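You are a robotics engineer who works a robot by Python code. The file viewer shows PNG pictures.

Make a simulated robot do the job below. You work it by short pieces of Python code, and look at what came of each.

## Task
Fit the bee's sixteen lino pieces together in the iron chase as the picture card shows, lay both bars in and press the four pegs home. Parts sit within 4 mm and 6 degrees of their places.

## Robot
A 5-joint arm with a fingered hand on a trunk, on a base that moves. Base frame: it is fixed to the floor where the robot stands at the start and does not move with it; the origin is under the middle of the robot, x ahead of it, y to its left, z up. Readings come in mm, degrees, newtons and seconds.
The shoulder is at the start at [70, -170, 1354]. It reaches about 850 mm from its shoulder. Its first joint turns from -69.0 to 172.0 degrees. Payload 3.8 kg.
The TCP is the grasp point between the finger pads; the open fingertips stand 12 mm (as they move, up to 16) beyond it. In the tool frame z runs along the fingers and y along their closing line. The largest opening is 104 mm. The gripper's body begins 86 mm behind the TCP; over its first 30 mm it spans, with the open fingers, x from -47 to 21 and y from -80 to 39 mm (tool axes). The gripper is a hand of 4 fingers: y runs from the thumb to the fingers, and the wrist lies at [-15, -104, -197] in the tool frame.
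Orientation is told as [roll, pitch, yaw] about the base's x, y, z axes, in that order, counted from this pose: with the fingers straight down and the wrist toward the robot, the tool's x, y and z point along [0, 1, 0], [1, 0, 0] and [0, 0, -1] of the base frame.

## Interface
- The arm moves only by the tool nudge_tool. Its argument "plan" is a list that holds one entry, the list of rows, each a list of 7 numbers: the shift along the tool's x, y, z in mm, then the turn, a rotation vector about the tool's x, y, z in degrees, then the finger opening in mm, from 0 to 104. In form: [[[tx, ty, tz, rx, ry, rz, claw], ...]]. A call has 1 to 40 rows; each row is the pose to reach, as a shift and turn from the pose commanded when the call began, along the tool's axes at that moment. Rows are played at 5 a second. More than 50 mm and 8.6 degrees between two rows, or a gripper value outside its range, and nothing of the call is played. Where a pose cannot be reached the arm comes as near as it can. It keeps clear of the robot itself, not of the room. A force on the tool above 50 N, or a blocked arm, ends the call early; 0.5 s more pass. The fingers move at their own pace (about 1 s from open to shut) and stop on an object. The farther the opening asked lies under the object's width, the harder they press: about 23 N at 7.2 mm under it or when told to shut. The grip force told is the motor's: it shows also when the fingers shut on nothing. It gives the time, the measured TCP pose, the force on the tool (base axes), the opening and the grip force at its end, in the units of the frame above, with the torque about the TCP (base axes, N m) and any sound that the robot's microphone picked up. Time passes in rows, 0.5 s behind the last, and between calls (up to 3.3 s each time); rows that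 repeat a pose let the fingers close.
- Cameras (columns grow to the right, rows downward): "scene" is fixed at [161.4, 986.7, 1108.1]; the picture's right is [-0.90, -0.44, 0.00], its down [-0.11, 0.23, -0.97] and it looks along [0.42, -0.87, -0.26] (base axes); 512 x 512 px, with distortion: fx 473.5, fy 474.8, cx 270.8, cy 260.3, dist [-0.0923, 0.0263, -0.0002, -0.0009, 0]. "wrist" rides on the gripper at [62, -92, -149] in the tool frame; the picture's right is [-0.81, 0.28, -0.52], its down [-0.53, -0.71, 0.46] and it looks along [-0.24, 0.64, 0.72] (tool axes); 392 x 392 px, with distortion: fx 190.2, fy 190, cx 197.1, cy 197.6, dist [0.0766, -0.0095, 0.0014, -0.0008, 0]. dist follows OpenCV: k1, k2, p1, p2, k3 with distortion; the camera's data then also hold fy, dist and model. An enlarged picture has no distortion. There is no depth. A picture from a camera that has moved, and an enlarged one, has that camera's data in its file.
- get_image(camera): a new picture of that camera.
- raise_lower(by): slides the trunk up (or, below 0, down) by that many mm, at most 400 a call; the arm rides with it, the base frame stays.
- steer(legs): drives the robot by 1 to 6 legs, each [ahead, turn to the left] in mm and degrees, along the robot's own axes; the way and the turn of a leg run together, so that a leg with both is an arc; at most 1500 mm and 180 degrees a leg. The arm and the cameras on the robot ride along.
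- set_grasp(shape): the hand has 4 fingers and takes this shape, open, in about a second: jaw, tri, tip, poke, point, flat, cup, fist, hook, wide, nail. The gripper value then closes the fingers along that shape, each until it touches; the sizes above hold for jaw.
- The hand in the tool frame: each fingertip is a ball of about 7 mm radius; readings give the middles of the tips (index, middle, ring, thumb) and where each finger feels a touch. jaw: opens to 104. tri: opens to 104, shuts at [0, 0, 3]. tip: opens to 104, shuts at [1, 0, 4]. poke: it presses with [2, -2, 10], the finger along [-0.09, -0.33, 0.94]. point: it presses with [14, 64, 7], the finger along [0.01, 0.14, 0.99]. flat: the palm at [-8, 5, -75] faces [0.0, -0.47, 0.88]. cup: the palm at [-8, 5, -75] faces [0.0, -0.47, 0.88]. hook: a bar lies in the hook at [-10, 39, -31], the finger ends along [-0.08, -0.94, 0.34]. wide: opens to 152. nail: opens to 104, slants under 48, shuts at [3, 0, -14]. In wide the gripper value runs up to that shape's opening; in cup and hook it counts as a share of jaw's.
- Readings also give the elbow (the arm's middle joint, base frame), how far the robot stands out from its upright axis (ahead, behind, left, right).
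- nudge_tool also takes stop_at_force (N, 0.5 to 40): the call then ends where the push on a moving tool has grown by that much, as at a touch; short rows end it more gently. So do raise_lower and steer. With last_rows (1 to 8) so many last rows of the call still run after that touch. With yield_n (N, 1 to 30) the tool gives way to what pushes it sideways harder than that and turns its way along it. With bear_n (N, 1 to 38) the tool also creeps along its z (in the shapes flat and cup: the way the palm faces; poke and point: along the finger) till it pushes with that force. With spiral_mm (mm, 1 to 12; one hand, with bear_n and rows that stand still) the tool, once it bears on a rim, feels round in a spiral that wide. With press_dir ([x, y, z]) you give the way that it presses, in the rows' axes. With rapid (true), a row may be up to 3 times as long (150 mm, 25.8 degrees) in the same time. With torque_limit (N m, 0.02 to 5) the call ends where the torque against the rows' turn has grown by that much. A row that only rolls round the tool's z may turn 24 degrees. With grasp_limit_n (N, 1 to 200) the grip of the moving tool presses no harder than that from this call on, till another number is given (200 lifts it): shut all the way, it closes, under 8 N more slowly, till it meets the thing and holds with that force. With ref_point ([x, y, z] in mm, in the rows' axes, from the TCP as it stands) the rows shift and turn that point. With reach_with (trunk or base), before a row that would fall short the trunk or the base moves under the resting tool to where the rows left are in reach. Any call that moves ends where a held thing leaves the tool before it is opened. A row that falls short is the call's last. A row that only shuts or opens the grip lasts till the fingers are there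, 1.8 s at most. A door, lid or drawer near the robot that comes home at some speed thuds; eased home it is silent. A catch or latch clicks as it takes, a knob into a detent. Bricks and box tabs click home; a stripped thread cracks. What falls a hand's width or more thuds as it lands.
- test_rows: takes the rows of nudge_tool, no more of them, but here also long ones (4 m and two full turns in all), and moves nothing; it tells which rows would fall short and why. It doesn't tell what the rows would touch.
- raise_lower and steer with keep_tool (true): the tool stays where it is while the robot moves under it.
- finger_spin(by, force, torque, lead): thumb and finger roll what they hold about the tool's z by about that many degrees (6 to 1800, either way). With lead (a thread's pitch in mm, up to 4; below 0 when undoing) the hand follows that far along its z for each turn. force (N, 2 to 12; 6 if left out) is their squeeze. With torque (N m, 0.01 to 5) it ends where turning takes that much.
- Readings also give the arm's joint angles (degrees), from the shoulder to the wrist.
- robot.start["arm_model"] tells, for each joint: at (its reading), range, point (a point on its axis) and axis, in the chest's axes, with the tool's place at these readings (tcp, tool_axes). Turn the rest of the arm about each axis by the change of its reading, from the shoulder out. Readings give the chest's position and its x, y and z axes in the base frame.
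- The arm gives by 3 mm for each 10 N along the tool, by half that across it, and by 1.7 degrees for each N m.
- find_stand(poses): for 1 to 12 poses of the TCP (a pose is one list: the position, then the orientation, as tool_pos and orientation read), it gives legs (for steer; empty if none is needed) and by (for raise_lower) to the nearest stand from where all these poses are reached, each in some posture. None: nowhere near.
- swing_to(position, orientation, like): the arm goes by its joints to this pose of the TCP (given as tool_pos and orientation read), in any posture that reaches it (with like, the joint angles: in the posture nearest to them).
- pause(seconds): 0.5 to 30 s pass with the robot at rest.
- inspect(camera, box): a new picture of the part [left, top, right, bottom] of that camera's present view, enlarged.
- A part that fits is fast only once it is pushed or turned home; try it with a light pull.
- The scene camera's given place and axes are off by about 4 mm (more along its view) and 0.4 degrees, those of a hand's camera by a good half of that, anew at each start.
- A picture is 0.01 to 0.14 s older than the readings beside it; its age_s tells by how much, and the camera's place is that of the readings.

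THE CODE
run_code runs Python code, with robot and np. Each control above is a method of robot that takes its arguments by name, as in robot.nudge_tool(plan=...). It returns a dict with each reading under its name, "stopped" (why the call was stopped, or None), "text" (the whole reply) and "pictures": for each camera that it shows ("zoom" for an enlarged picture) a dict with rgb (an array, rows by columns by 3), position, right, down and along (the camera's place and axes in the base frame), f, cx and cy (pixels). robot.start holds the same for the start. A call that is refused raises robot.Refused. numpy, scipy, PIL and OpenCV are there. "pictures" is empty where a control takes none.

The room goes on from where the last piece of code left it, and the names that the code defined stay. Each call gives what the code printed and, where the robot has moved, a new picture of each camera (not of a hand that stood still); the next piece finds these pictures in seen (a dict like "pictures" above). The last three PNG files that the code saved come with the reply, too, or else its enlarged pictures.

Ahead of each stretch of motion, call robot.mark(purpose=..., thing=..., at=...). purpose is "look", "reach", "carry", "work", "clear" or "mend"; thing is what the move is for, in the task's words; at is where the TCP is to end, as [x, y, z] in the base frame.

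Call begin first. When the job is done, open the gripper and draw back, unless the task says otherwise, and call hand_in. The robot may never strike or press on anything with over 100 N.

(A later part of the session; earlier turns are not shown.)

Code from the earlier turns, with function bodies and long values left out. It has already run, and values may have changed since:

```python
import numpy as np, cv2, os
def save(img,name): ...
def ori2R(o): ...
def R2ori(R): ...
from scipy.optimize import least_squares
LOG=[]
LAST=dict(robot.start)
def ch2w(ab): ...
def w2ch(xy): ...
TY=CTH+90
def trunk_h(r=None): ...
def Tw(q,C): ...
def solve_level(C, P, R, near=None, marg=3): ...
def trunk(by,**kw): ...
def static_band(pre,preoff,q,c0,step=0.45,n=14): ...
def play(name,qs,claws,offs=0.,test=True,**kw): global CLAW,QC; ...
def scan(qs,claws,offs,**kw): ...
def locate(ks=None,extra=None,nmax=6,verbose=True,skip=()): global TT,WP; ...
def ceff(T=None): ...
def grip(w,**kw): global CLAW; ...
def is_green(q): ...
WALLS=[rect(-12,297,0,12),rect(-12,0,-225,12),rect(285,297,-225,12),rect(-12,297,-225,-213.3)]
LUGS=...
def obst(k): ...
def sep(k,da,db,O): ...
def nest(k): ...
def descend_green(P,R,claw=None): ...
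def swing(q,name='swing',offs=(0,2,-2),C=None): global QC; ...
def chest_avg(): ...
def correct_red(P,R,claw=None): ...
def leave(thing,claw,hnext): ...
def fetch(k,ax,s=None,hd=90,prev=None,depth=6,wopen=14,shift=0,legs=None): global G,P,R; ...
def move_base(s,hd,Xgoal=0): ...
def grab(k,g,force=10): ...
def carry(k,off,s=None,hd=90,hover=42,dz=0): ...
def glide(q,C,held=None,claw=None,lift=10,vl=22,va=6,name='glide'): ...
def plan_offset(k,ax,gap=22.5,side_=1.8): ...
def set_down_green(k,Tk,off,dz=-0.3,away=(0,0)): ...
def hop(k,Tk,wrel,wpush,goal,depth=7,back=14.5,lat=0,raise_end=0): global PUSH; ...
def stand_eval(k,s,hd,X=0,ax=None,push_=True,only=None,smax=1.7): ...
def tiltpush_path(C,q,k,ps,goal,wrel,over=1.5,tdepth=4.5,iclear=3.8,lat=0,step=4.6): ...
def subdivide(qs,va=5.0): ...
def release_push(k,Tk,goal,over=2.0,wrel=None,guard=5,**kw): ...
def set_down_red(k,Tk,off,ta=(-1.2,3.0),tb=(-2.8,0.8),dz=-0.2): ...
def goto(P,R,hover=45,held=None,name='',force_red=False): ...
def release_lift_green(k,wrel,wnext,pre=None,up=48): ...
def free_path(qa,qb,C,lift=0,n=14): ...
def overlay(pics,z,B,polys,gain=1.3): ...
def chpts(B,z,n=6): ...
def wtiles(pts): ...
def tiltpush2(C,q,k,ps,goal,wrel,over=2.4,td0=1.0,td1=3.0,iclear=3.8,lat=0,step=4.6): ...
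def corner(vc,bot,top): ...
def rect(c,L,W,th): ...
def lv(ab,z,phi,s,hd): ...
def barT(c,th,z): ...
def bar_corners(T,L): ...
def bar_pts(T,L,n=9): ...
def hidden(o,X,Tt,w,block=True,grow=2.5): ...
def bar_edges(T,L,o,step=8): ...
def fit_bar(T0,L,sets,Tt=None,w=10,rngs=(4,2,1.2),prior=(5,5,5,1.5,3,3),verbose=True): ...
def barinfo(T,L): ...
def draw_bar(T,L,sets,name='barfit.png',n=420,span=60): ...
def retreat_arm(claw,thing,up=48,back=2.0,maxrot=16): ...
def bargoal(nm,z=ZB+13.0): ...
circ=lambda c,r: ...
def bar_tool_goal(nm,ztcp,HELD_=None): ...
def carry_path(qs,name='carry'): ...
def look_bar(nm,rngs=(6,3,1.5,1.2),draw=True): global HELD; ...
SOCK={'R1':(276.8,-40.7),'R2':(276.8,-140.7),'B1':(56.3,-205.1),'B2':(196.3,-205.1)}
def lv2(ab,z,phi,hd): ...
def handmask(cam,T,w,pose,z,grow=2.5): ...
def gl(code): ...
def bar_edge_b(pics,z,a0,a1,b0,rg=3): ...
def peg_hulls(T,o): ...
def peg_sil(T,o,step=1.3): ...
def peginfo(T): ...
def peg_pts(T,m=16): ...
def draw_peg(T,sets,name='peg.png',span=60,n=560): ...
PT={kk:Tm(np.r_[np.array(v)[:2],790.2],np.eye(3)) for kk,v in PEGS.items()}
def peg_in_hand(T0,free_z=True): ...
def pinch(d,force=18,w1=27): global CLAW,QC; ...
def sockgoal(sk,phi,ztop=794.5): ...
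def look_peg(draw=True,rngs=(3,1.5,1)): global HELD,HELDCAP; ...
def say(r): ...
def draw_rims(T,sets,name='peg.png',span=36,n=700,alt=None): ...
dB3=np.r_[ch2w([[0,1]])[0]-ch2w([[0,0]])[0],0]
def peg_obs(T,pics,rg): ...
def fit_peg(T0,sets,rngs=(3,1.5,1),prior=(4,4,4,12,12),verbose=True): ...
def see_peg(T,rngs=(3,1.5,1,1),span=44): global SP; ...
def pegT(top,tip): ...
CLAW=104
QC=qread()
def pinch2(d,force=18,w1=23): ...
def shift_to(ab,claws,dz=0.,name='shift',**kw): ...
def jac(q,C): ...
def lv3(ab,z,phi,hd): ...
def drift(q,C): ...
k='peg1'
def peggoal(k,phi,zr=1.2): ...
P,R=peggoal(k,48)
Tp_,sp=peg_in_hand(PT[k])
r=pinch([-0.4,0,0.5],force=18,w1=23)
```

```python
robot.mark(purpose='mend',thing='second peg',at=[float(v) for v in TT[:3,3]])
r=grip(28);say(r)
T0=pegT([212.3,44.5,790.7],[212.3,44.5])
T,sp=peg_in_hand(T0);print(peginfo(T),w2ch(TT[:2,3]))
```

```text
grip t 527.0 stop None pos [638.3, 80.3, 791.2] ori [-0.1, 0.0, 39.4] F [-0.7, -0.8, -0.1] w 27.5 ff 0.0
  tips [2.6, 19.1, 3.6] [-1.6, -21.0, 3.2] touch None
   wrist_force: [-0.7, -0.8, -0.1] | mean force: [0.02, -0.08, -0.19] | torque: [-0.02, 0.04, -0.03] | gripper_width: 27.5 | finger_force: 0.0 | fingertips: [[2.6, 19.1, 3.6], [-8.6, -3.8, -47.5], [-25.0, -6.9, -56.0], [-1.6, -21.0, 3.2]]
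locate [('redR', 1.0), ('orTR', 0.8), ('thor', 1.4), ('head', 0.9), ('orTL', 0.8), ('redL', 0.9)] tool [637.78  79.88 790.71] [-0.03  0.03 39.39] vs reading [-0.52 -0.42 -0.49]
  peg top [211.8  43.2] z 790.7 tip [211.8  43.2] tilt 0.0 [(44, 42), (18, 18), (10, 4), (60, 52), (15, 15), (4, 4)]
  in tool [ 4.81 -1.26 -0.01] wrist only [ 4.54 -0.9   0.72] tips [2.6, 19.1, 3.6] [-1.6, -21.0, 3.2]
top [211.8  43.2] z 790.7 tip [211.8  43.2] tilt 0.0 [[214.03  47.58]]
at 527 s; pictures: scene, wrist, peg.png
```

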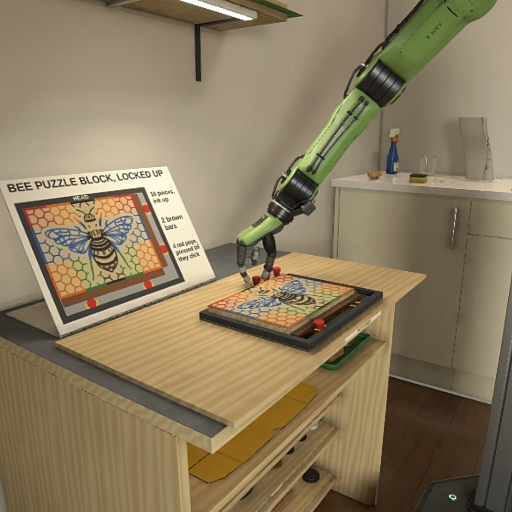

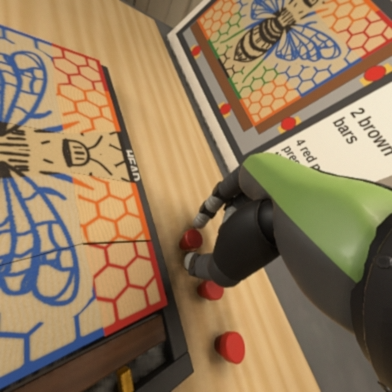

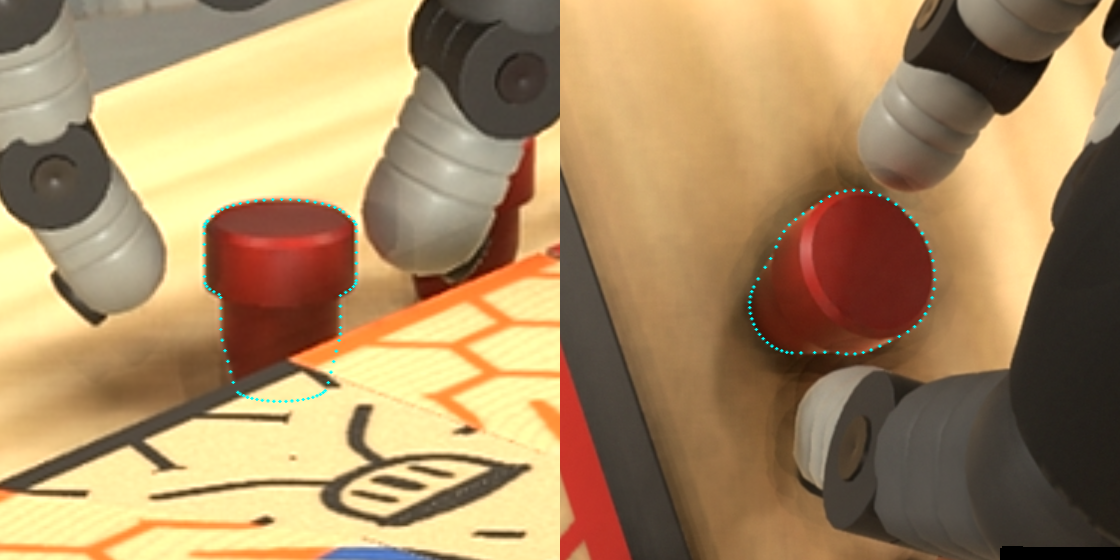

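```python
PT['peg1']=T;Tp_=T
Pg=T[:3,3]-TT[:3,0]*0.3+TT[:3,1]*0.3
robot.mark(purpose='mend',thing='second peg',at=[float(v) for v in Pg+[0,0,1.2]])
r=shift_to(w2ch(Pg[:2])[0],[33,33,26,26],dz=1.2);say(r)
T,sp=peg_in_hand(T);print(peginfo(T),w2ch(TT[:2,3]));Tp_=T
```

```text
shift t 528.3 stop None pos [634.5, 83.0, 792.8] ori [-0.1, 0.4, 39.4] F [0.2, 0.0, -0.4] w 25.8 ff 0.0
  dq [-0.02  0.07 -0.01  0.04 -0.02]
   wrist_force: [0.2, 0.0, -0.4] | torque: [0.01, 0.03, -0.01] | gripper_width: 25.8 | finger_force: 0.0 | fingertips: [[0.0, 18.8, 4.5], [-9.1, -4.4, -46.6], [-24.6, -6.7, -55.4], [0.3, -20.6, 2.4]]
locate [('boR', 0.5), ('redR', 1.1), ('orTR', 0.9), ('thor', 1.7), ('head', 1.0), ('orTL', 0.4)] tool [634.55  82.38 792.33] [-0.    0.33 39.42] vs reading [ 0.05 -0.62 -0.47]
  peg top [211.6  43.3] z 790.7 tip [211.6  43.3] tilt 0.0 [(41, 40), (13, 13), (10, 3), (46, 40), (12, 10), (2, 2)]
  in tool [ 0.88 -0.14  1.61] wrist only [0.37 0.6  2.91] tips [0.0, 18.8, 4.5] [0.3, -20.6, 2.4]
top [211.6  43.3] z 790.7 tip [211.6  43.3] tilt 0.0 [[212.06  44.01]]
at 528 s; pictures: scene, wrist, peg.png
```

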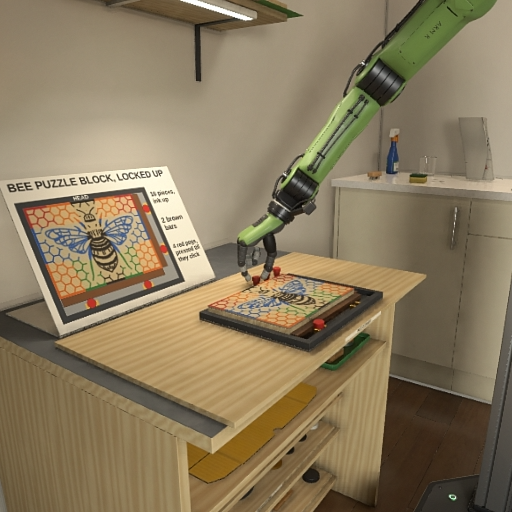

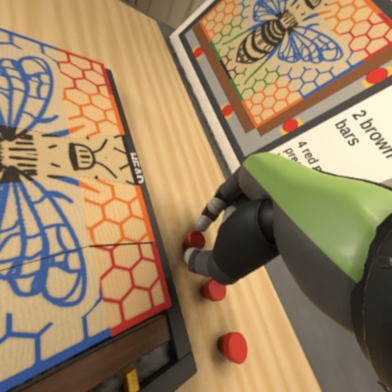

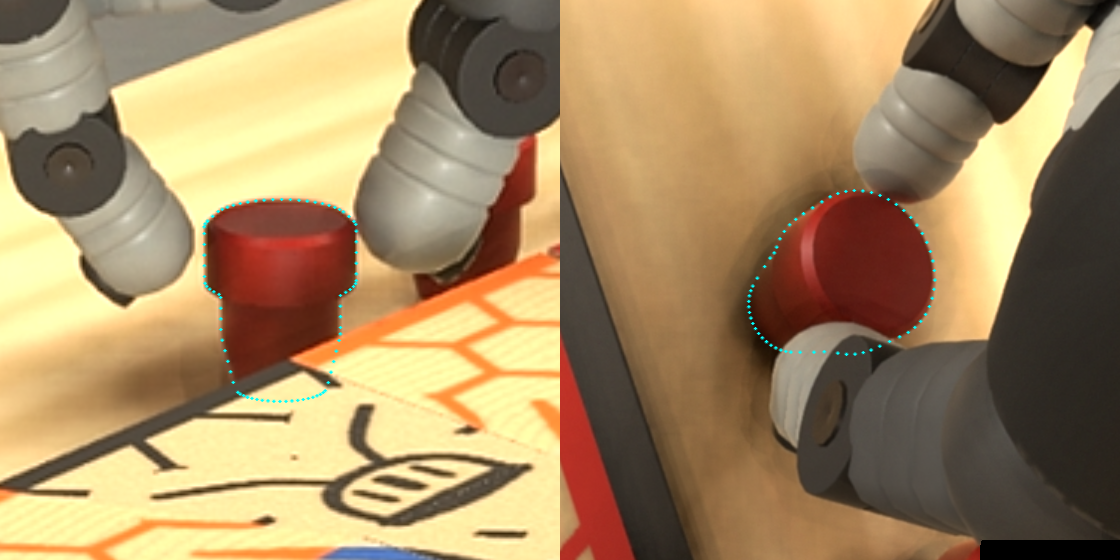

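```python
robot.mark(purpose='reach',thing='second peg',at=[float(v) for v in TT[:3,3]])
r=grip(0,grasp_limit_n=10);say(r)
T=see_peg(Tp_)
```

```text
grip t 529.6 stop None pos [634.5, 83.0, 792.8] ori [-0.1, 0.4, 39.4] F [-0.3, -0.2, 0.4] w 14.0 ff 10.4
  tips [0.6, 12.7, 4.1] [0.0, -15.8, 2.8] touch [[0.2, 8.0, 4.9], None, None, [0.5, -10.6, 3.0]]
   wrist_force: [-0.3, -0.2, 0.4] | mean force: [0.05, 0.09, 0.02] | torque: [0.0, 0.0, 0.06] | gripper_width: 14.0 | finger_force: 10.4 | fingertips: [[0.6, 12.7, 4.1], [-9.0, -4.0, -52.1], [-25.0, -6.5, -60.4], [0.0, -15.8, 2.8]] | touch: [[0.2, 8.0, 4.9], -, -, [0.5, -10.6, 3.0]]
locate [('boR', 0.5), ('redR', 1.1), ('orTR', 0.9), ('thor', 1.7), ('head', 1.0), ('orTL', 0.4)] tool [634.54  82.34 792.28] [-0.    0.33 39.42] vs reading [ 0.04 -0.66 -0.52]
  peg top [211.9  42.9] z 791.3 tip [213.   42.4] tilt 3.1 [(37, 34), (19, 8), (13, 13), (45, 35), (11, 10), (0, 0)]
  in tool [ 0.98 -0.6   0.99] TCP [212.09  44.01] 792.3
at 530 s; pictures: scene, wrist, peg.png
```

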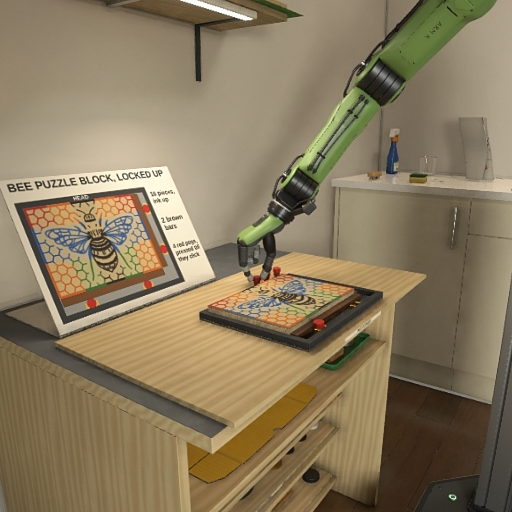

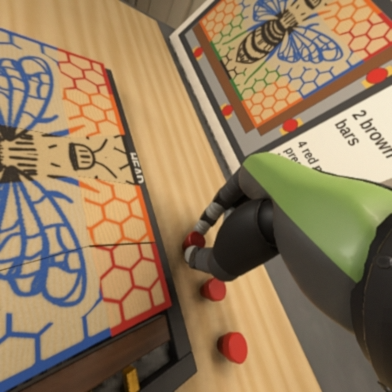

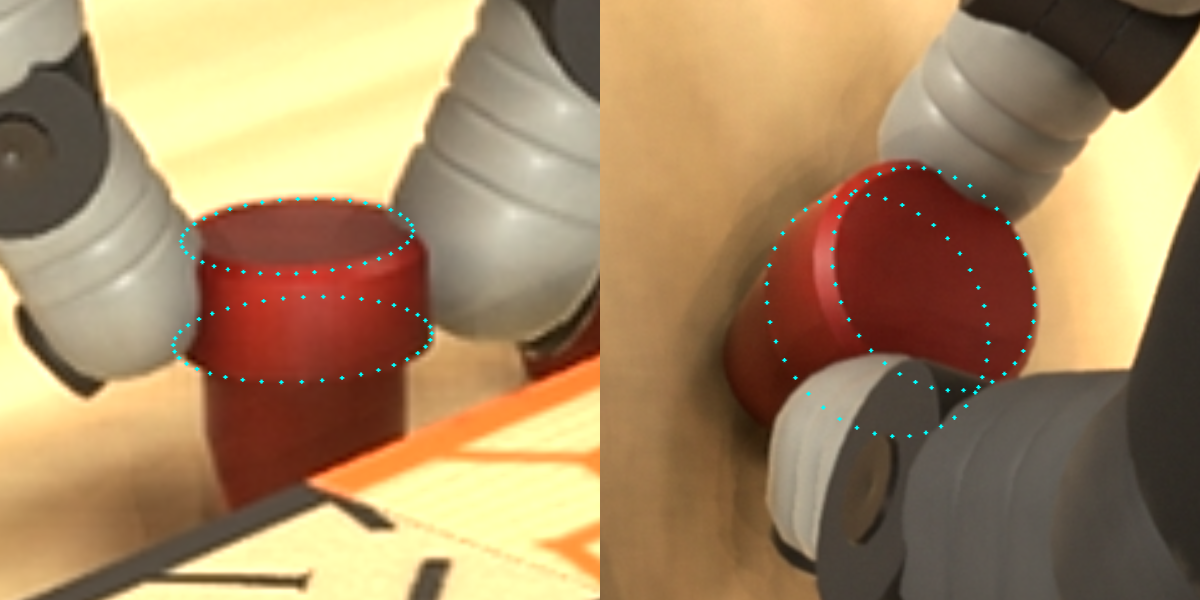

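```python
HELD=np.linalg.inv(TT)@T
hp=np.array([[x,y,z] for x in(-9,9) for y in(-9,9) for z in (0,-22)])@HELD[:3,:3].T+HELD[:3,3]
C=chest_avg();print(trunk_h())
for phi in (80,85,88,90,92,95,100):
    Pg,Rg=sockgoal('B2',phi);a_=solve_level(C,Pg,Rg)
    if a_: print(phi,a_[0].round(),round(a_[1],1),is_green(a_[0]),drift(a_[0],C).round(2))
for phi in (-100,-95,-90,-85,-80):
    Pg,Rg=sockgoal('B2',phi);a_=solve_level(C,Pg,Rg)
    if a_: print(phi,a_[0].round(),round(a_[1],1),is_green(a_[0]),drift(a_[0],C).round(2))
print(QC.round())
```

```text
1407.0
80 [-43.  30.  79.  -1.  37.] 60.2 True [-0.29  0.    0.13]
85 [-49.  35.  88.  -3.  39.] 24.7 True [-0.27 -0.04  0.12]
88 [-52.  38.  91.  -3.  40.] 9.1 False [-0.26 -0.06  0.12]
90 [-53.  40.  93.  -3.  40.] 0.2 False [-0.25 -0.07  0.11]
92 [-55.  42.  94.  -2.  40.] -7.6 False [-0.24 -0.08  0.11]
95 [-56.  44.  96.  -2.  40.] -17.8 False [-0.23 -0.09  0.11]
100 [-59.  48.  98.   0.  40.] -31.9 False [-0.22 -0.11  0.1 ]
[-40.  50.  55.   4.  81.]
at 530 s; pictures: none, as the robot has not moved
```

```python
sk='B2';PHI=92
Pg,Rg=sockgoal(sk,PHI);q,dh=solve_level(C,Pg,Rg)
robot.mark(purpose='carry',thing='second peg',at=[float(v) for v in Pg])
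up=40;trunk(up)
C2=C.copy();C2[2,3]+=up
print(glide(q,C2,hp,lift=4))
T=look_peg();print(peginfo(T),SOCK[sk]);say(LAST)
```

```text
trunk 40.0 t 530.7 stop None pos [633.7, 82.9, 832.0] ori [-0.1, 0.5, 39.4] F [0.9, -0.4, 0.4] w 13.5 ff 10.4
rows 14 lowest [811.0, 813.0, 815.0, 817.0, 818.0, 819.0, 820.0, 821.0, 821.0, 821.0, 821.0, 820.0, 820.0, 820.0] card 134.0 tilt 2.0 elbow X,z max 420.0 1291.0
  scan [0 0 0 0 0 0 0 0 0]
glide t 534.0 stop None pos [389.9, 137.9, 844.0] ori [0.3, 0.3, 83.0] F [-0.3, 0.7, 0.1] w 13.5 ff 10.2
  dq [-0.24  0.27  0.62 -0.69  0.5 ]
True
locate [('orBR', 1.3), ('boR', 0.5)] tool [389.68 136.67 843.38] [ 0.17  0.22 83.14] vs reading [-0.22 -1.23 -0.62]
  peg top [ 196.2 -207.2] z 842.1 tip [ 196.8 -207.4] tilt 1.7 [(56, 55), (10, 4), (6, 6), (45, 38), (13, 12), (1, 1)]
  in hand [ 1.  -0.6  1.3] [-0.01  0.02 -1.  ]
top [ 196.2 -207.2] z 842.1 tip [ 196.8 -207.4] tilt 1.7 (196.3, -205.1)
   wrist_force: [-0.3, 0.7, 0.1] | torque: [-0.02, 0.02, -0.01] | gripper_width: 13.5 | finger_force: 10.2 | fingertips: [[0.6, 12.7, 4.1], [-8.8, -2.5, -58.4], [-25.1, -5.2, -66.8], [0.6, -15.2, 3.1]] | touch: [[0.2, 8.1, 3.3], -, -, [0.3, -9.6, 3.4]]
at 534 s; pictures: scene, wrist, peg.png
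```

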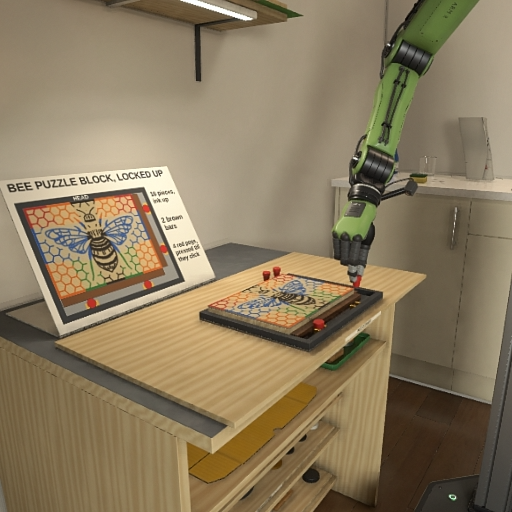

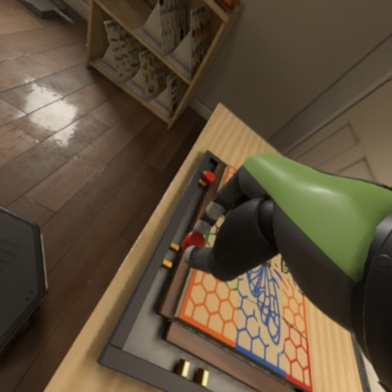

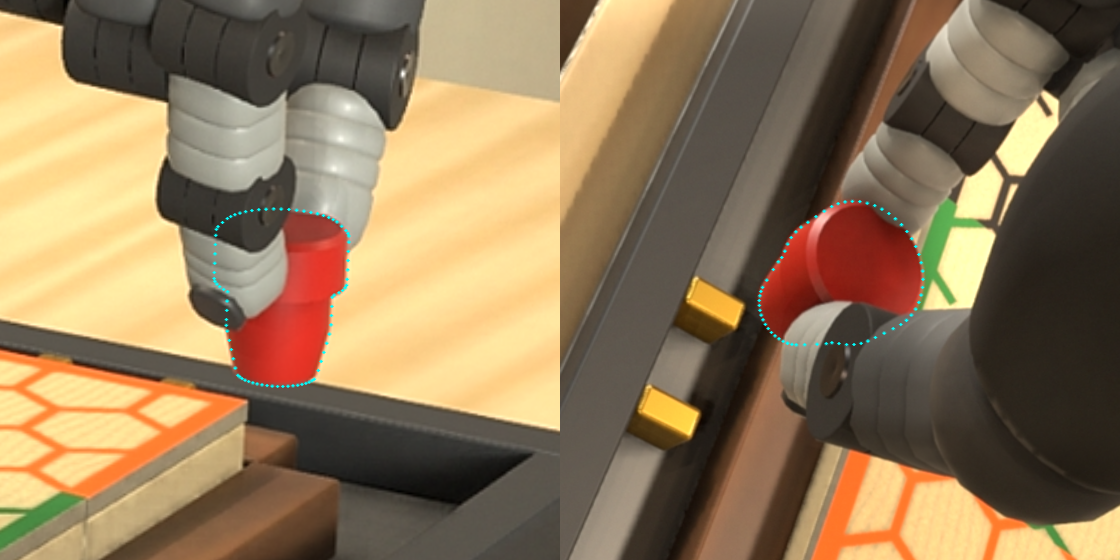

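```python
B=(160,300,-232,-120,7)
pics=wtiles(chpts(B,784.3,6))
polys=WALLS+LUGS+[rect((126.8,-188),255,14,0),rect((262.5,-91.7),180,14,88.9)]
print([ (n_,globals().get(n_)) for n_ in ('LL','LS','BW','BH')])
im1=overlay(pics,784.3,B,WALLS+LUGS);im2=overlay(pics,785.8,B,[])
save(np.concatenate([im1],1),'ov.png')
for a0,a1 in ((215,240),(160,175)):
    print(a0,bar_edge_b(pics,785.8,a0,a1,-195.5))
```

```text
[('LL', None), ('LS', None), ('BW', None), ('BH', None)]
215 -194.5
160 -195.2
at 534 s; pictures: ov.png
```

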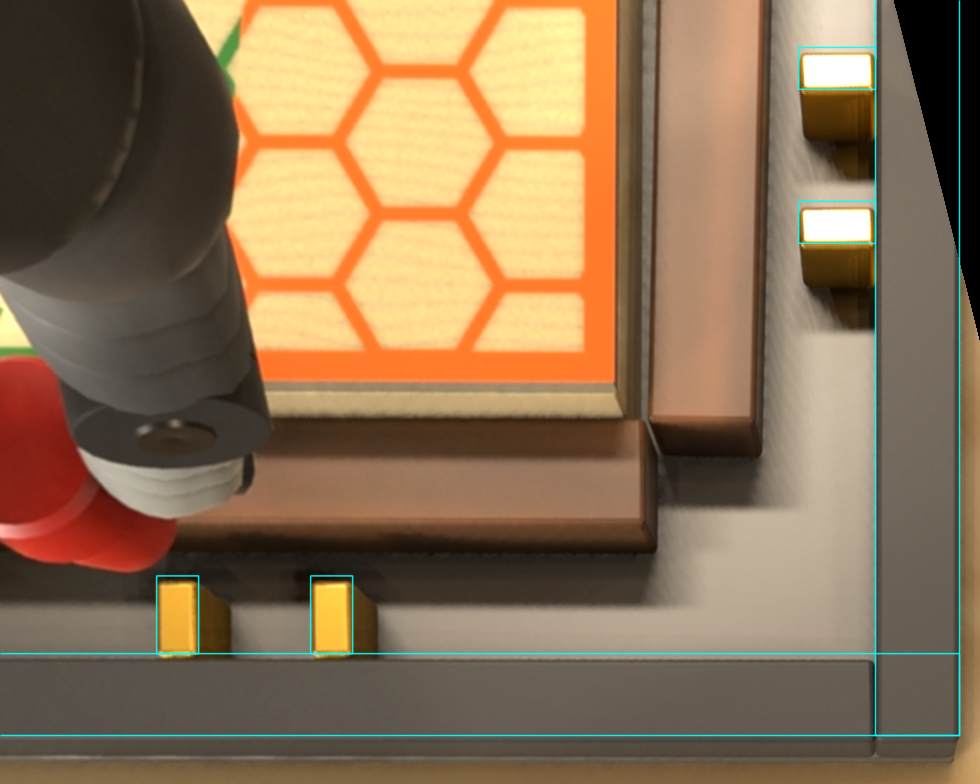

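```python
def lug_off(sk,pics=None,draw=False):
    # centre of the bright lug tops as the wrist sees them, minus the model
    i0={'B1':0,'B2':2,'R1':4,'R2':6}[sk];c=np.array(SOCK[sk]);B=(c[0]-26,c[0]+26,c[1]-26,c[1]+26,12)
    pics=wtiles(chpts(B,784.3,5)) if pics is None else pics
    im=overlay(pics,784.3,B,WALLS+LUGS)
    if draw: save(im,'lug.png')
    return im
im=lug_off('B2',draw=True)
```

```text
at 534 s; pictures: lug.png
```

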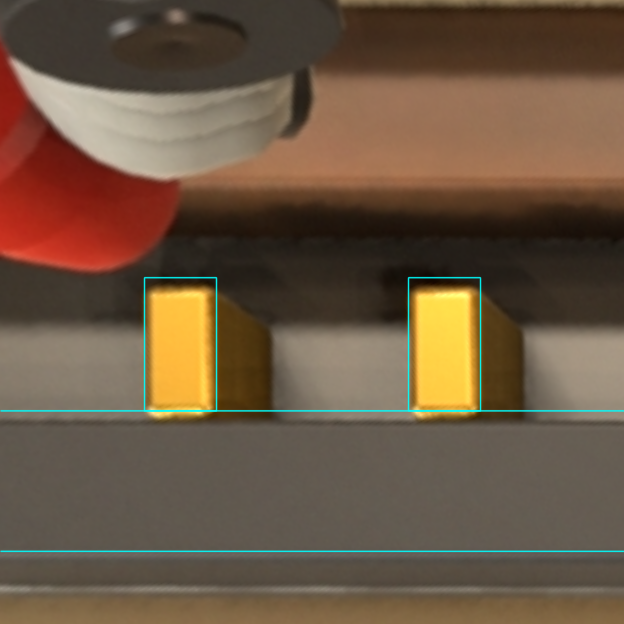

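```python
Pg,Rg=sockgoal(sk,PHI);Pg[:2]+=dB3[:2]*-0.6
robot.mark(purpose='carry',thing='second peg',at=[float(v) for v in Pg])
dh=correct_red(Pg,Rg);print(dh)
trunk(dh+16.5)
T=look_peg();print(peginfo(T),SOCK[sk]);say(LAST);im=lug_off(sk,draw=True)
```

```text
trim t 534.9 stop None pos [392.4, 137.6, 842.1] ori [-0.1, 0.1, 83.1] F [0.4, -0.1, -1.2] w 13.5 ff 10.0
  dq [ 0.14 -0.04 -0.11 -0.13 -0.03]
-46.205630112911265
trunk -29.7 t 535.9 stop None pos [393.8, 138.6, 811.8] ori [-0.2, 0.0, 83.1] F [-0.3, -0.6, 0.2] w 13.5 ff 10.4
locate [('orBR', 1.0), ('boR', 0.3)] tool [392.7  138.27 811.92] [-0.2  -0.04 83.03] vs reading [-1.1  -0.33  0.12]
  peg top [ 194.5 -204.6] z 811.0 tip [ 194.9 -204.7] tilt 1.1 [(57, 55), (10, 7), (9, 7), (46, 37), (12, 12), (1, 0)]
  in hand [ 1.2 -0.9  1. ] [-0.01  0.02 -1.  ]
top [ 194.5 -204.6] z 811.0 tip [ 194.9 -204.7] tilt 1.1 (196.3, -205.1)
   wrist_force: [-0.3, -0.6, 0.2] | torque: [-0.02, -0.03, -0.01] | gripper_width: 13.5 | finger_force: 10.4 | fingertips: [[0.6, 12.7, 4.1], [-8.8, -2.5, -58.4], [-25.1, -5.2, -66.8], [0.6, -15.2, 3.1]] | touch: [[0.2, 7.6, 3.6], -, -, [1.1, -9.9, 2.9]]
at 536 s; pictures: scene, wrist, peg.png, lug.png
```

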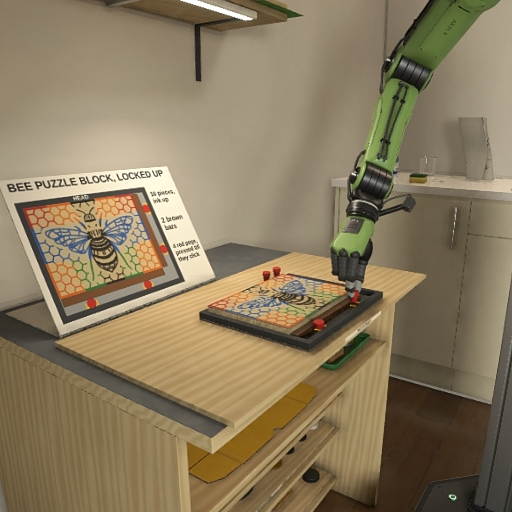

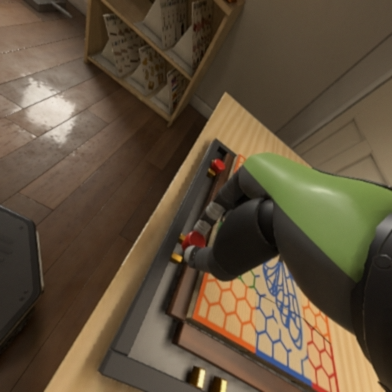

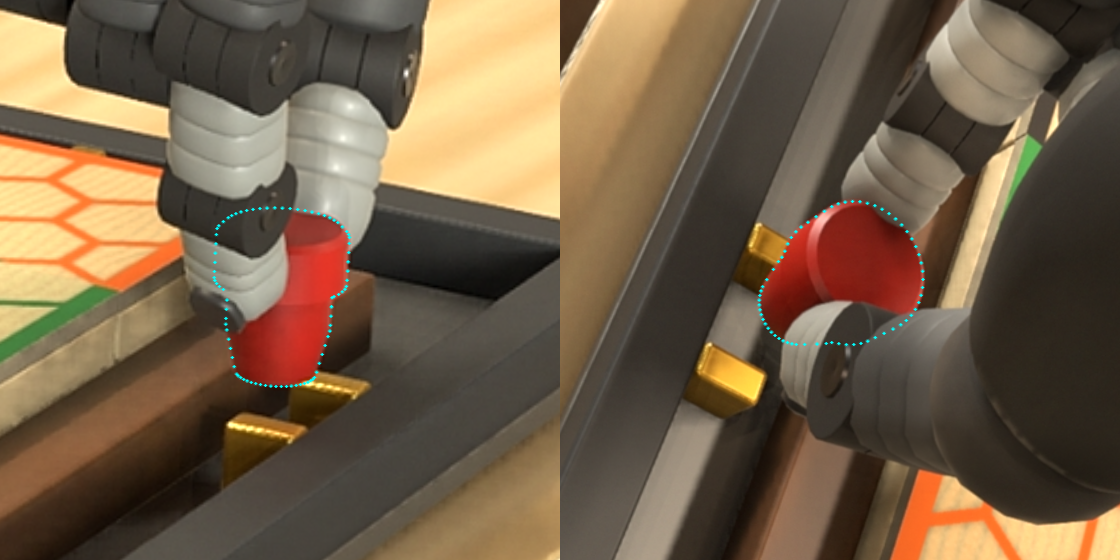

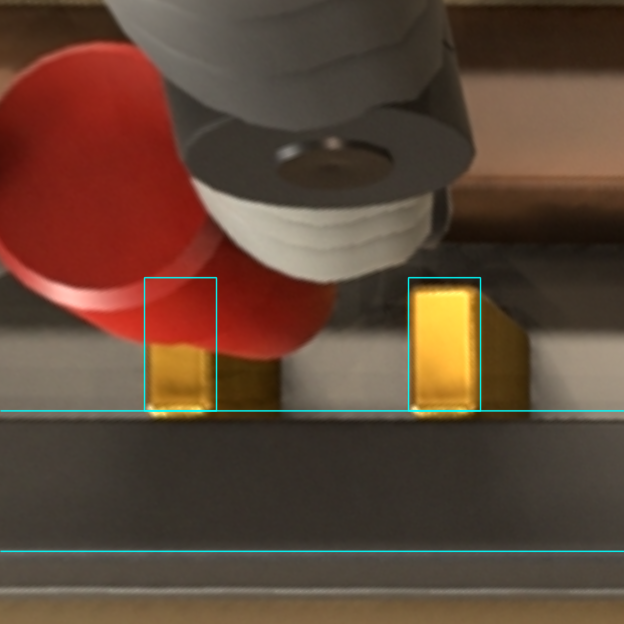

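```python
def lvl_path(wps,pt,C=None,q=None,zax=(0,0,-1)):
    # hand stays level, yaw is free (the peg is round)
    C=ceff() if C is None else C;q=QC.copy() if q is None else q;out=[];zax=np.array(zax,float)
    for P in wps:
        q0=q.copy()
        def f(x):
            T=Tw(x,C);return np.r_[T[:3,:3]@pt+T[:3,3]-P,(T[:3,2]-zax)[:2]*57.3*1.5,(x-q0)*0.02]
        q=least_squares(f,q).x;out.append(q)
    return np.array(out)
def path_info(qs,pt,C=None):
    C=ceff() if C is None else C
    for q_ in qs:
        T=Tw(q_,C);X=T[:3,:3]@pt+T[:3,3];print('   ',w2ch(X[:2])[0].round(1),X[2].round(1),R2ori(T[:3,:3]).round(1))
mid=HELD[:3,3]-HELD[:3,2]*15;X0=TT[:3,:3]@mid+TT[:3,3];print(w2ch(X0[:2]),X0[2])
G=ch2w([[196.3,-205.6]])[0]
wps=[np.r_[X0[:2]*.3+G*.7,X0[2]-0.7],np.r_[G,X0[2]-2.5],np.r_[G,X0[2]-5],np.r_[G,X0[2]-6]]
qs=lvl_path(wps,mid);path_info(qs,mid)
print(static_band([],[],QC,0), scan(qs,0,np.arange(-3,3.1,0.75)))
```

```text
[[ 194.74 -204.69]] 795.9534881071311
    [ 195.8 -205.3] 795.3 [-0.   0.  82.7]
    [ 196.3 -205.6] 793.5 [ 0.   0.  82.3]
    [ 196.3 -205.6] 791.0 [ 0.   0.  81.7]
    [ 196.3 -205.6] 790.0 [ 0.   0.  81.4]
(nan, nan) [0, 0, 0, 0, 0, 0, 0, 0, 0]
at 536 s; pictures: scene, wrist
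```

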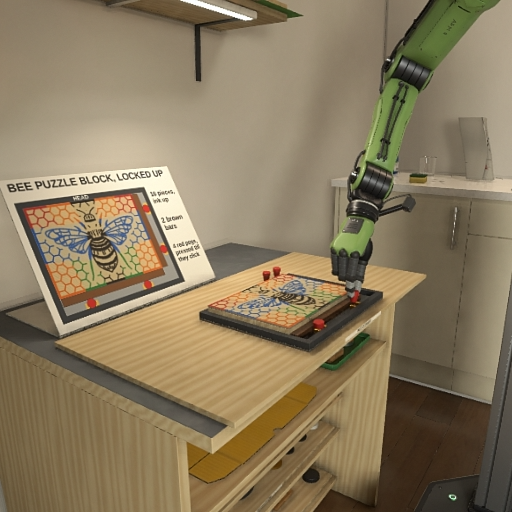

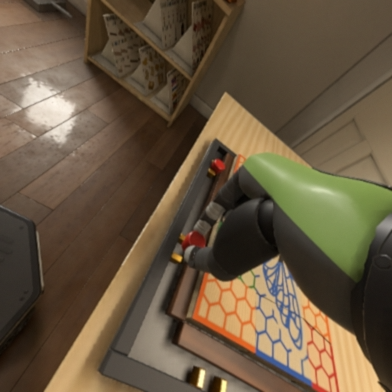

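```python
robot.mark(purpose='carry',thing='second peg',at=[float(v) for v in Tw(qs[-1],ceff())[:3,3]])
r=play('enter',qs,0,grasp_limit_n=14);say(r)
T=look_peg();print(peginfo(T),SOCK[sk]);im=lug_off(sk,draw=True)
```

```text
enter t 537.1 stop None pos [392.9, 136.6, 807.2] ori [-0.1, 0.2, 81.7] F [-0.2, -0.7, -2.1] w 13.4 ff 14.1
  dq [ 0.15 -0.08 -0.03  0.01 -0.38]
   wrist_force: [-0.2, -0.7, -2.1] | torque: [0.04, -0.05, 0.02] | gripper_width: 13.4 | finger_force: 14.1 | fingertips: [[4.0, 11.7, 4.1], [-8.9, -3.3, -58.7], [-25.3, -3.9, -66.4], [-0.2, -15.1, 1.1]] | touch: [[3.7, 8.4, 4.4], -, -, [1.0, -9.5, 2.9]]
locate [('orBR', 0.7), ('boR', 0.3)] tool [391.49 136.94 806.62] [-0.17  0.13 81.72] vs reading [-1.41  0.34 -0.58]
  peg top [ 195.5 -206.4] z 805.5 tip [ 196.5 -206.9] tilt 2.7 [(53, 48), (9, 0), (8, 8), (42, 38), (13, 13), (1, 1)]
  in hand [ 1.9 -0.5  1.1] [-0.02  0.04 -1.  ]
top [ 195.5 -206.4] z 805.5 tip [ 196.5 -206.9] tilt 2.7 (196.3, -205.1)
at 537 s; pictures: scene, wrist, peg.png, lug.png
```

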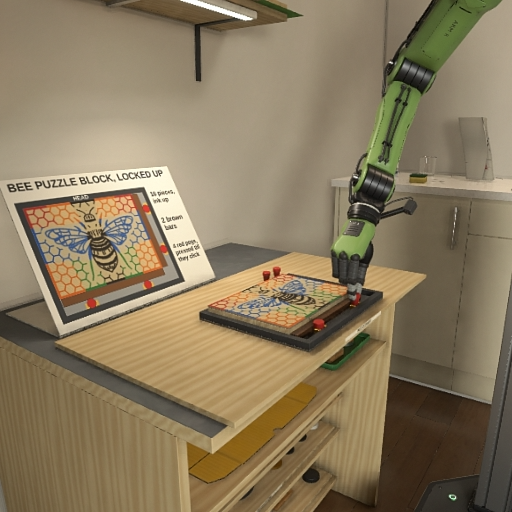

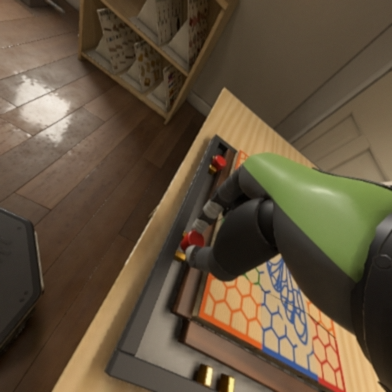

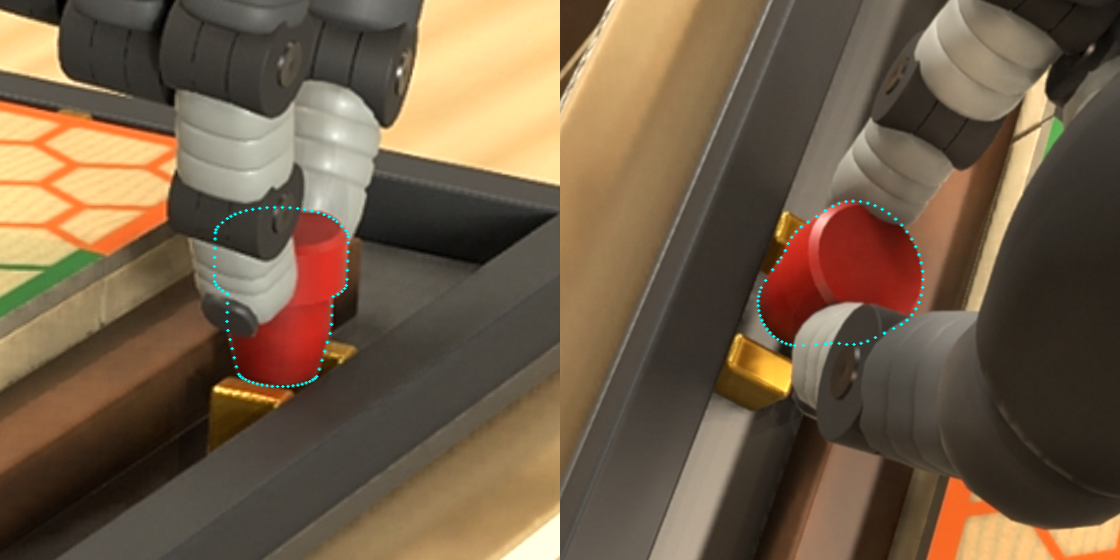

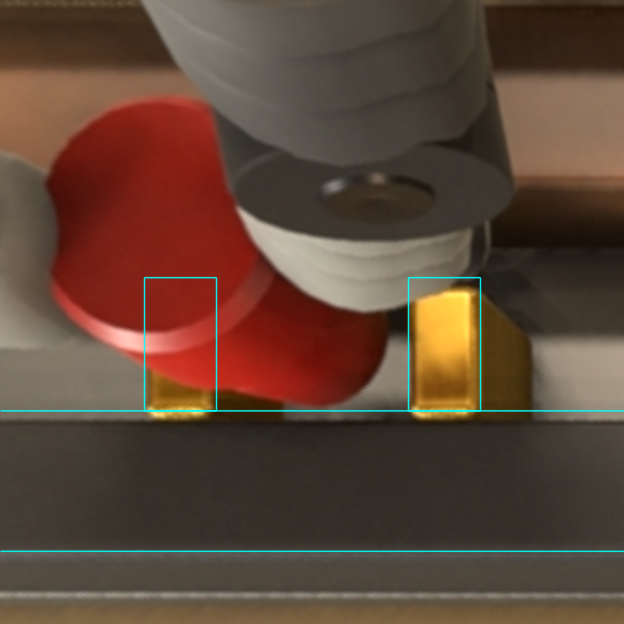

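```python
for i in (209,213,220,231,243,244,249,254,255):
    print(i,LOG[i][0],LOG[i][1].get('stopped'));say(LOG[i][1])
```

```text
209 trunk -13.2 None
   wrist_force: [1.1, 0.1, 5.7] | torque: [-0.01, -0.01, -0.01] | gripper_width: 14.9 | finger_force: 18.0 | fingertips: [[0.2, 14.7, 4.0], [-7.7, -3.3, -59.3], [-25.6, -3.9, -64.6], [0.9, -12.8, 1.9]] | touch: [[0.7, 10.4, 3.0], -, -, [1.6, -8.1, 3.6]]
213 trunk -13.0 the force on the tool changed by as much as was asked; the commanded pose is now the measured one
   wrist_force: [1.1, -1.7, 3.7] | torque: [-0.04, -0.01, -0.01] | gripper_width: 13.1 | finger_force: 23.2 | fingertips: [[0.7, 11.7, 2.4], [-7.8, -3.6, -58.0], [-25.1, -3.5, -65.4], [2.6, -15.2, 3.7]] | touch: [[0.6, 7.8, 2.8], -, -, [2.4, -9.7, 3.6]] | stopped: the force on the tool changed by as much as was asked; the commanded pose is now the measured one
220 trunk -20.0 the force on the tool changed by as much as was asked; the commanded pose is now the measured one
   wrist_force: [1.6, -9.5, 10.5] | torque: [-0.21, -0.09, -0.05] | gripper_width: 0.0 | finger_force: 12.4 | fingertips: [[3.3, -8.9, -0.9], [-8.4, -2.9, -54.3], [-24.8, -4.9, -61.9], [-8.9, -4.3, 3.4]] | touch: [-, -, -, [-7.6, -5.4, 7.0]] | heard: snap | stopped: the force on the tool changed by as much as was asked; the commanded pose is now the measured one
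231 trunk -14.0 None
   wrist_force: [-0.2, 0.7, 4.8] | torque: [-0.05, -0.01, -0.01] | gripper_width: 11.7 | finger_force: 14.2 | fingertips: [[0.4, 11.2, 3.8], [-8.1, -3.4, -57.4], [-25.5, -4.2, -65.3], [3.7, -12.8, 2.6]] | touch: [[0.2, 9.5, 2.6], -, -, [3.8, -8.0, 1.7]]
243 trunk -4.5 None
   wrist_force: [0.2, -1.0, 8.6] | torque: [0.0, -0.04, 0.02] | gripper_width: 12.2 | finger_force: 17.5 | fingertips: [[1.2, 12.4, 3.6], [-8.0, -2.3, -57.8], [-24.2, -4.8, -65.9], [-0.3, -14.6, 2.9]] | touch: [[0.5, 8.0, 4.1], -, -, [-0.8, -9.4, 2.2]]
244 trunk -6.0 the force on the tool changed by as much as was asked; the commanded pose is now the measured one
   wrist_force: [0.2, -2.3, 7.4] | torque: [-0.04, -0.03, 0.01] | gripper_width: 11.7 | finger_force: 18.3 | fingertips: [[1.2, 10.3, 3.8], [-8.0, -2.3, -57.8], [-24.2, -4.8, -65.9], [-0.3, -14.6, 2.9]] | touch: [[0.2, 9.3, 7.2], -, -, [-0.5, -10.9, 3.2]] | stopped: the force on the tool changed by as much as was asked; the commanded pose is now the measured one
249 press None
   wrist_force: [1.8, 2.9, 15.1] | torque: [0.15, -0.01, -0.06] | gripper_width: 8.7 | finger_force: 0.1 | fingertips: [[1.6, 11.5, 3.8], [-9.3, -4.1, -46.6], [-24.5, -6.7, -55.5], [0.2, -13.7, 3.8]] | touch: [[1.1, 10.0, 8.0], -, -, [-1.1, -7.0, 4.9]] | heard: snap
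254 trunk 2.5 None
   wrist_force: [-0.9, -0.3, -5.5] | torque: [0.03, 0.01, 0.0] | gripper_width: 13.7 | finger_force: 16.0 | fingertips: [[1.4, 12.8, 3.5], [-9.6, -3.1, -55.4], [-25.0, -6.5, -64.4], [-0.1, -15.5, 2.4]] | touch: [[1.1, 9.0, 2.4], -, -, [-0.7, -9.8, 3.2]]
255 trunk 4.5 None
   wrist_force: [-0.5, -4.1, 4.7] | torque: [-0.06, 0.02, 0.0] | gripper_width: 10.9 | finger_force: 0.1 | fingertips: [[3.5, 1.3, 0.0], [-8.1, -3.0, -58.5], [-25.4, -4.4, -65.6], [-0.5, -8.1, 0.9]]
at 537 s; pictures: none, as the robot has not moved
```

```python
top=HELD[:3,3].copy();X0=TT[:3,:3]@top+TT[:3,3];print(w2ch(X0[:2]),X0[2])
g=np.array([196.0,-205.5])
wl=[(g+[0,-.3],804.0),(g,801.5),(g+[1.0,.3],799.7),(g+[1.7,.55],798.0),(g+[1.8,.6],796.3),(g+[1.8,.6],796.3)]
qs=lvl_path([np.r_[ch2w([a_])[0],z_] for a_,z_ in wl],top);path_info(qs,top)
robot.mark(purpose='work',thing='second peg',at=[float(v) for v in Tw(qs[-1],ceff())[:3,3]])
r=play('push',qs,0,grasp_limit_n=13);say(r)
T=look_peg();print(peginfo(T),SOCK[sk])
```

```text
[[ 195.52 -206.43]] 805.5196086477631
    [ 196.  -205.8] 804.0 [-0.   0.  81.4]
    [ 196.  -205.5] 801.5 [-0.   0.  80.8]
    [ 197.  -205.2] 799.7 [ 0.   0.  80.5]
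    [ 197.7 -205. ] 798.0 [ 0.   0.  80.2]
    [ 197.8 -204.9] 796.3 [ 0.   0.  79.9]
    [ 197.8 -204.9] 796.3 [ 0.   0.  79.9]
push t 538.6 stop None pos [393.3, 136.9, 799.5] ori [0.4, -0.3, 79.9] F [1.2, 0.0, 8.5] w 12.4 ff 13.2
  dq [-0.02  0.24  0.16  0.19  0.45]
   wrist_force: [1.2, 0.0, 8.5] | torque: [0.03, 0.01, -0.01] | gripper_width: 12.4 | finger_force: 13.2 | fingertips: [[2.4, 13.3, 5.3], [-8.9, -3.3, -58.7], [-25.3, -3.9, -66.4], [0.7, -14.5, 1.5]] | touch: [[1.3, 9.7, 4.4], -, -, [2.3, -9.1, 3.4]]
locate [('orBR', 0.5), ('boR', 0.3)] tool [392.49 135.98 799.51] [ 0.27 -0.36 79.85] vs reading [-0.81 -0.92  0.01]
  peg top [ 195.2 -205.4] z 799.3 tip [ 196.1 -206.5] tilt 3.8 [(26, 25), (11, 11), (9, 3), (40, 30), (13, 13), (0, 0)]
  in hand [2.  0.5 0.2] [-0.05  0.05 -1.  ]
top [ 195.2 -205.4] z 799.3 tip [ 196.1 -206.5] tilt 3.8 (196.3, -205.1)
at 539 s; pictures: scene, wrist, peg.png
```

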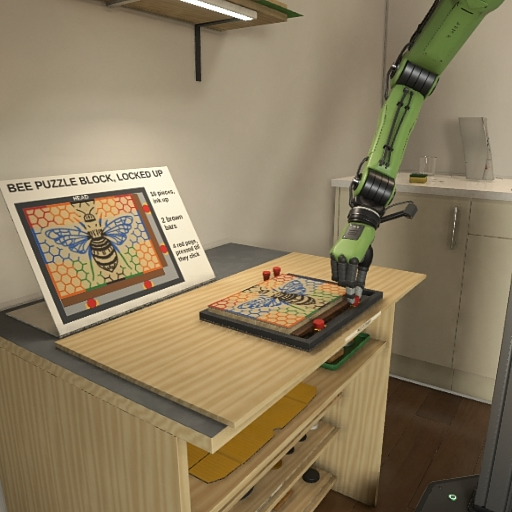

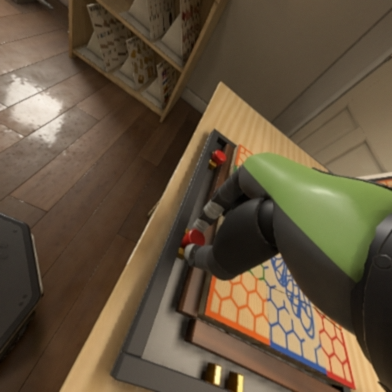

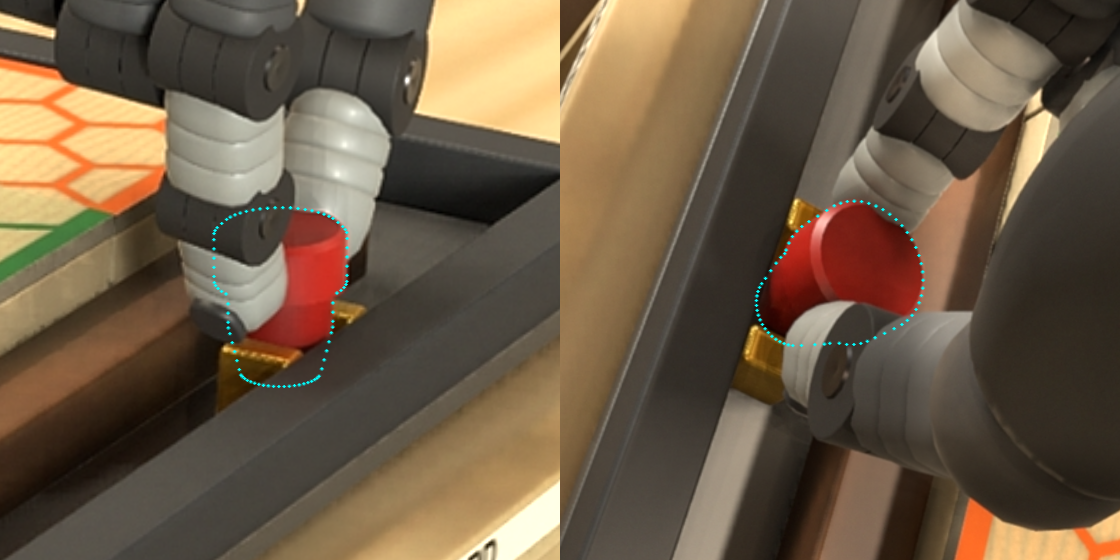

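```python
top=HELD[:3,3].copy();X0=TT[:3,:3]@top+TT[:3,3];g=w2ch(X0[:2])[0];z0=X0[2]
wl=[(g+[1.0,0.0],z0-1.6),(g+[1.7,.1],z0-3.2),(g+[2.3,.2],z0-4.8),(g+[2.3,.2],z0-4.8)]
qs=lvl_path([np.r_[ch2w([a_])[0],z_] for a_,z_ in wl],top);path_info(qs,top)
robot.mark(purpose='work',thing='second peg',at=[float(v) for v in Tw(qs[-1],ceff())[:3,3]])
r=play('push',qs,0,grasp_limit_n=15);say(r)
T=look_peg();print(peginfo(T),SOCK[sk])
```

```text
[ 196.2 -205.4] 797.7 [ 0.  -0.  79.5]
    [ 196.9 -205.3] 796.1 [ 0.   0.  79.3]
    [ 197.5 -205.2] 794.5 [ 0.  0. 79.]
    [ 197.5 -205.2] 794.5 [ 0.  0. 79.]
push t 539.4 stop None pos [392.7, 135.3, 795.6] ori [0.1, -0.4, 79.3] F [3.0, 3.7, 14.6] w 12.9 ff 15.1
  dq [ 0.05  0.01 -0.15  0.51 -0.38]
  !! heard: snap
   wrist_force: [3.0, 3.7, 14.6] | torque: [0.11, 0.0, -0.01] | gripper_width: 12.9 | finger_force: 15.1 | fingertips: [[1.3, 13.0, 3.2], [-8.9, -3.3, -58.7], [-25.3, -3.9, -66.4], [3.0, -14.2, 2.1]] | touch: [[1.2, 10.5, 6.2], -, -, [1.5, -8.7, 1.0]] | heard: snap
  skip tail 0.37 0.43
locate [('orBR', 0.4), ('boR', 0.4)] tool [392.07 135.69 794.91] [-0.06 -0.4  79.39] vs reading [-0.63  0.39 -0.69]
  peg top [ 195.9 -205.7] z 795.3 tip [ 196.7 -206.9] tilt 3.7 [(24, 22), (12, 3), (9, 8), (31, 27), (12, 12), (5, 5)]
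  in hand [ 2.   0.2 -0.4] [-0.05  0.05 -1.  ]
top [ 195.9 -205.7] z 795.3 tip [ 196.7 -206.9] tilt 3.7 (196.3, -205.1)
at 539 s; pictures: scene, wrist, peg.png
```

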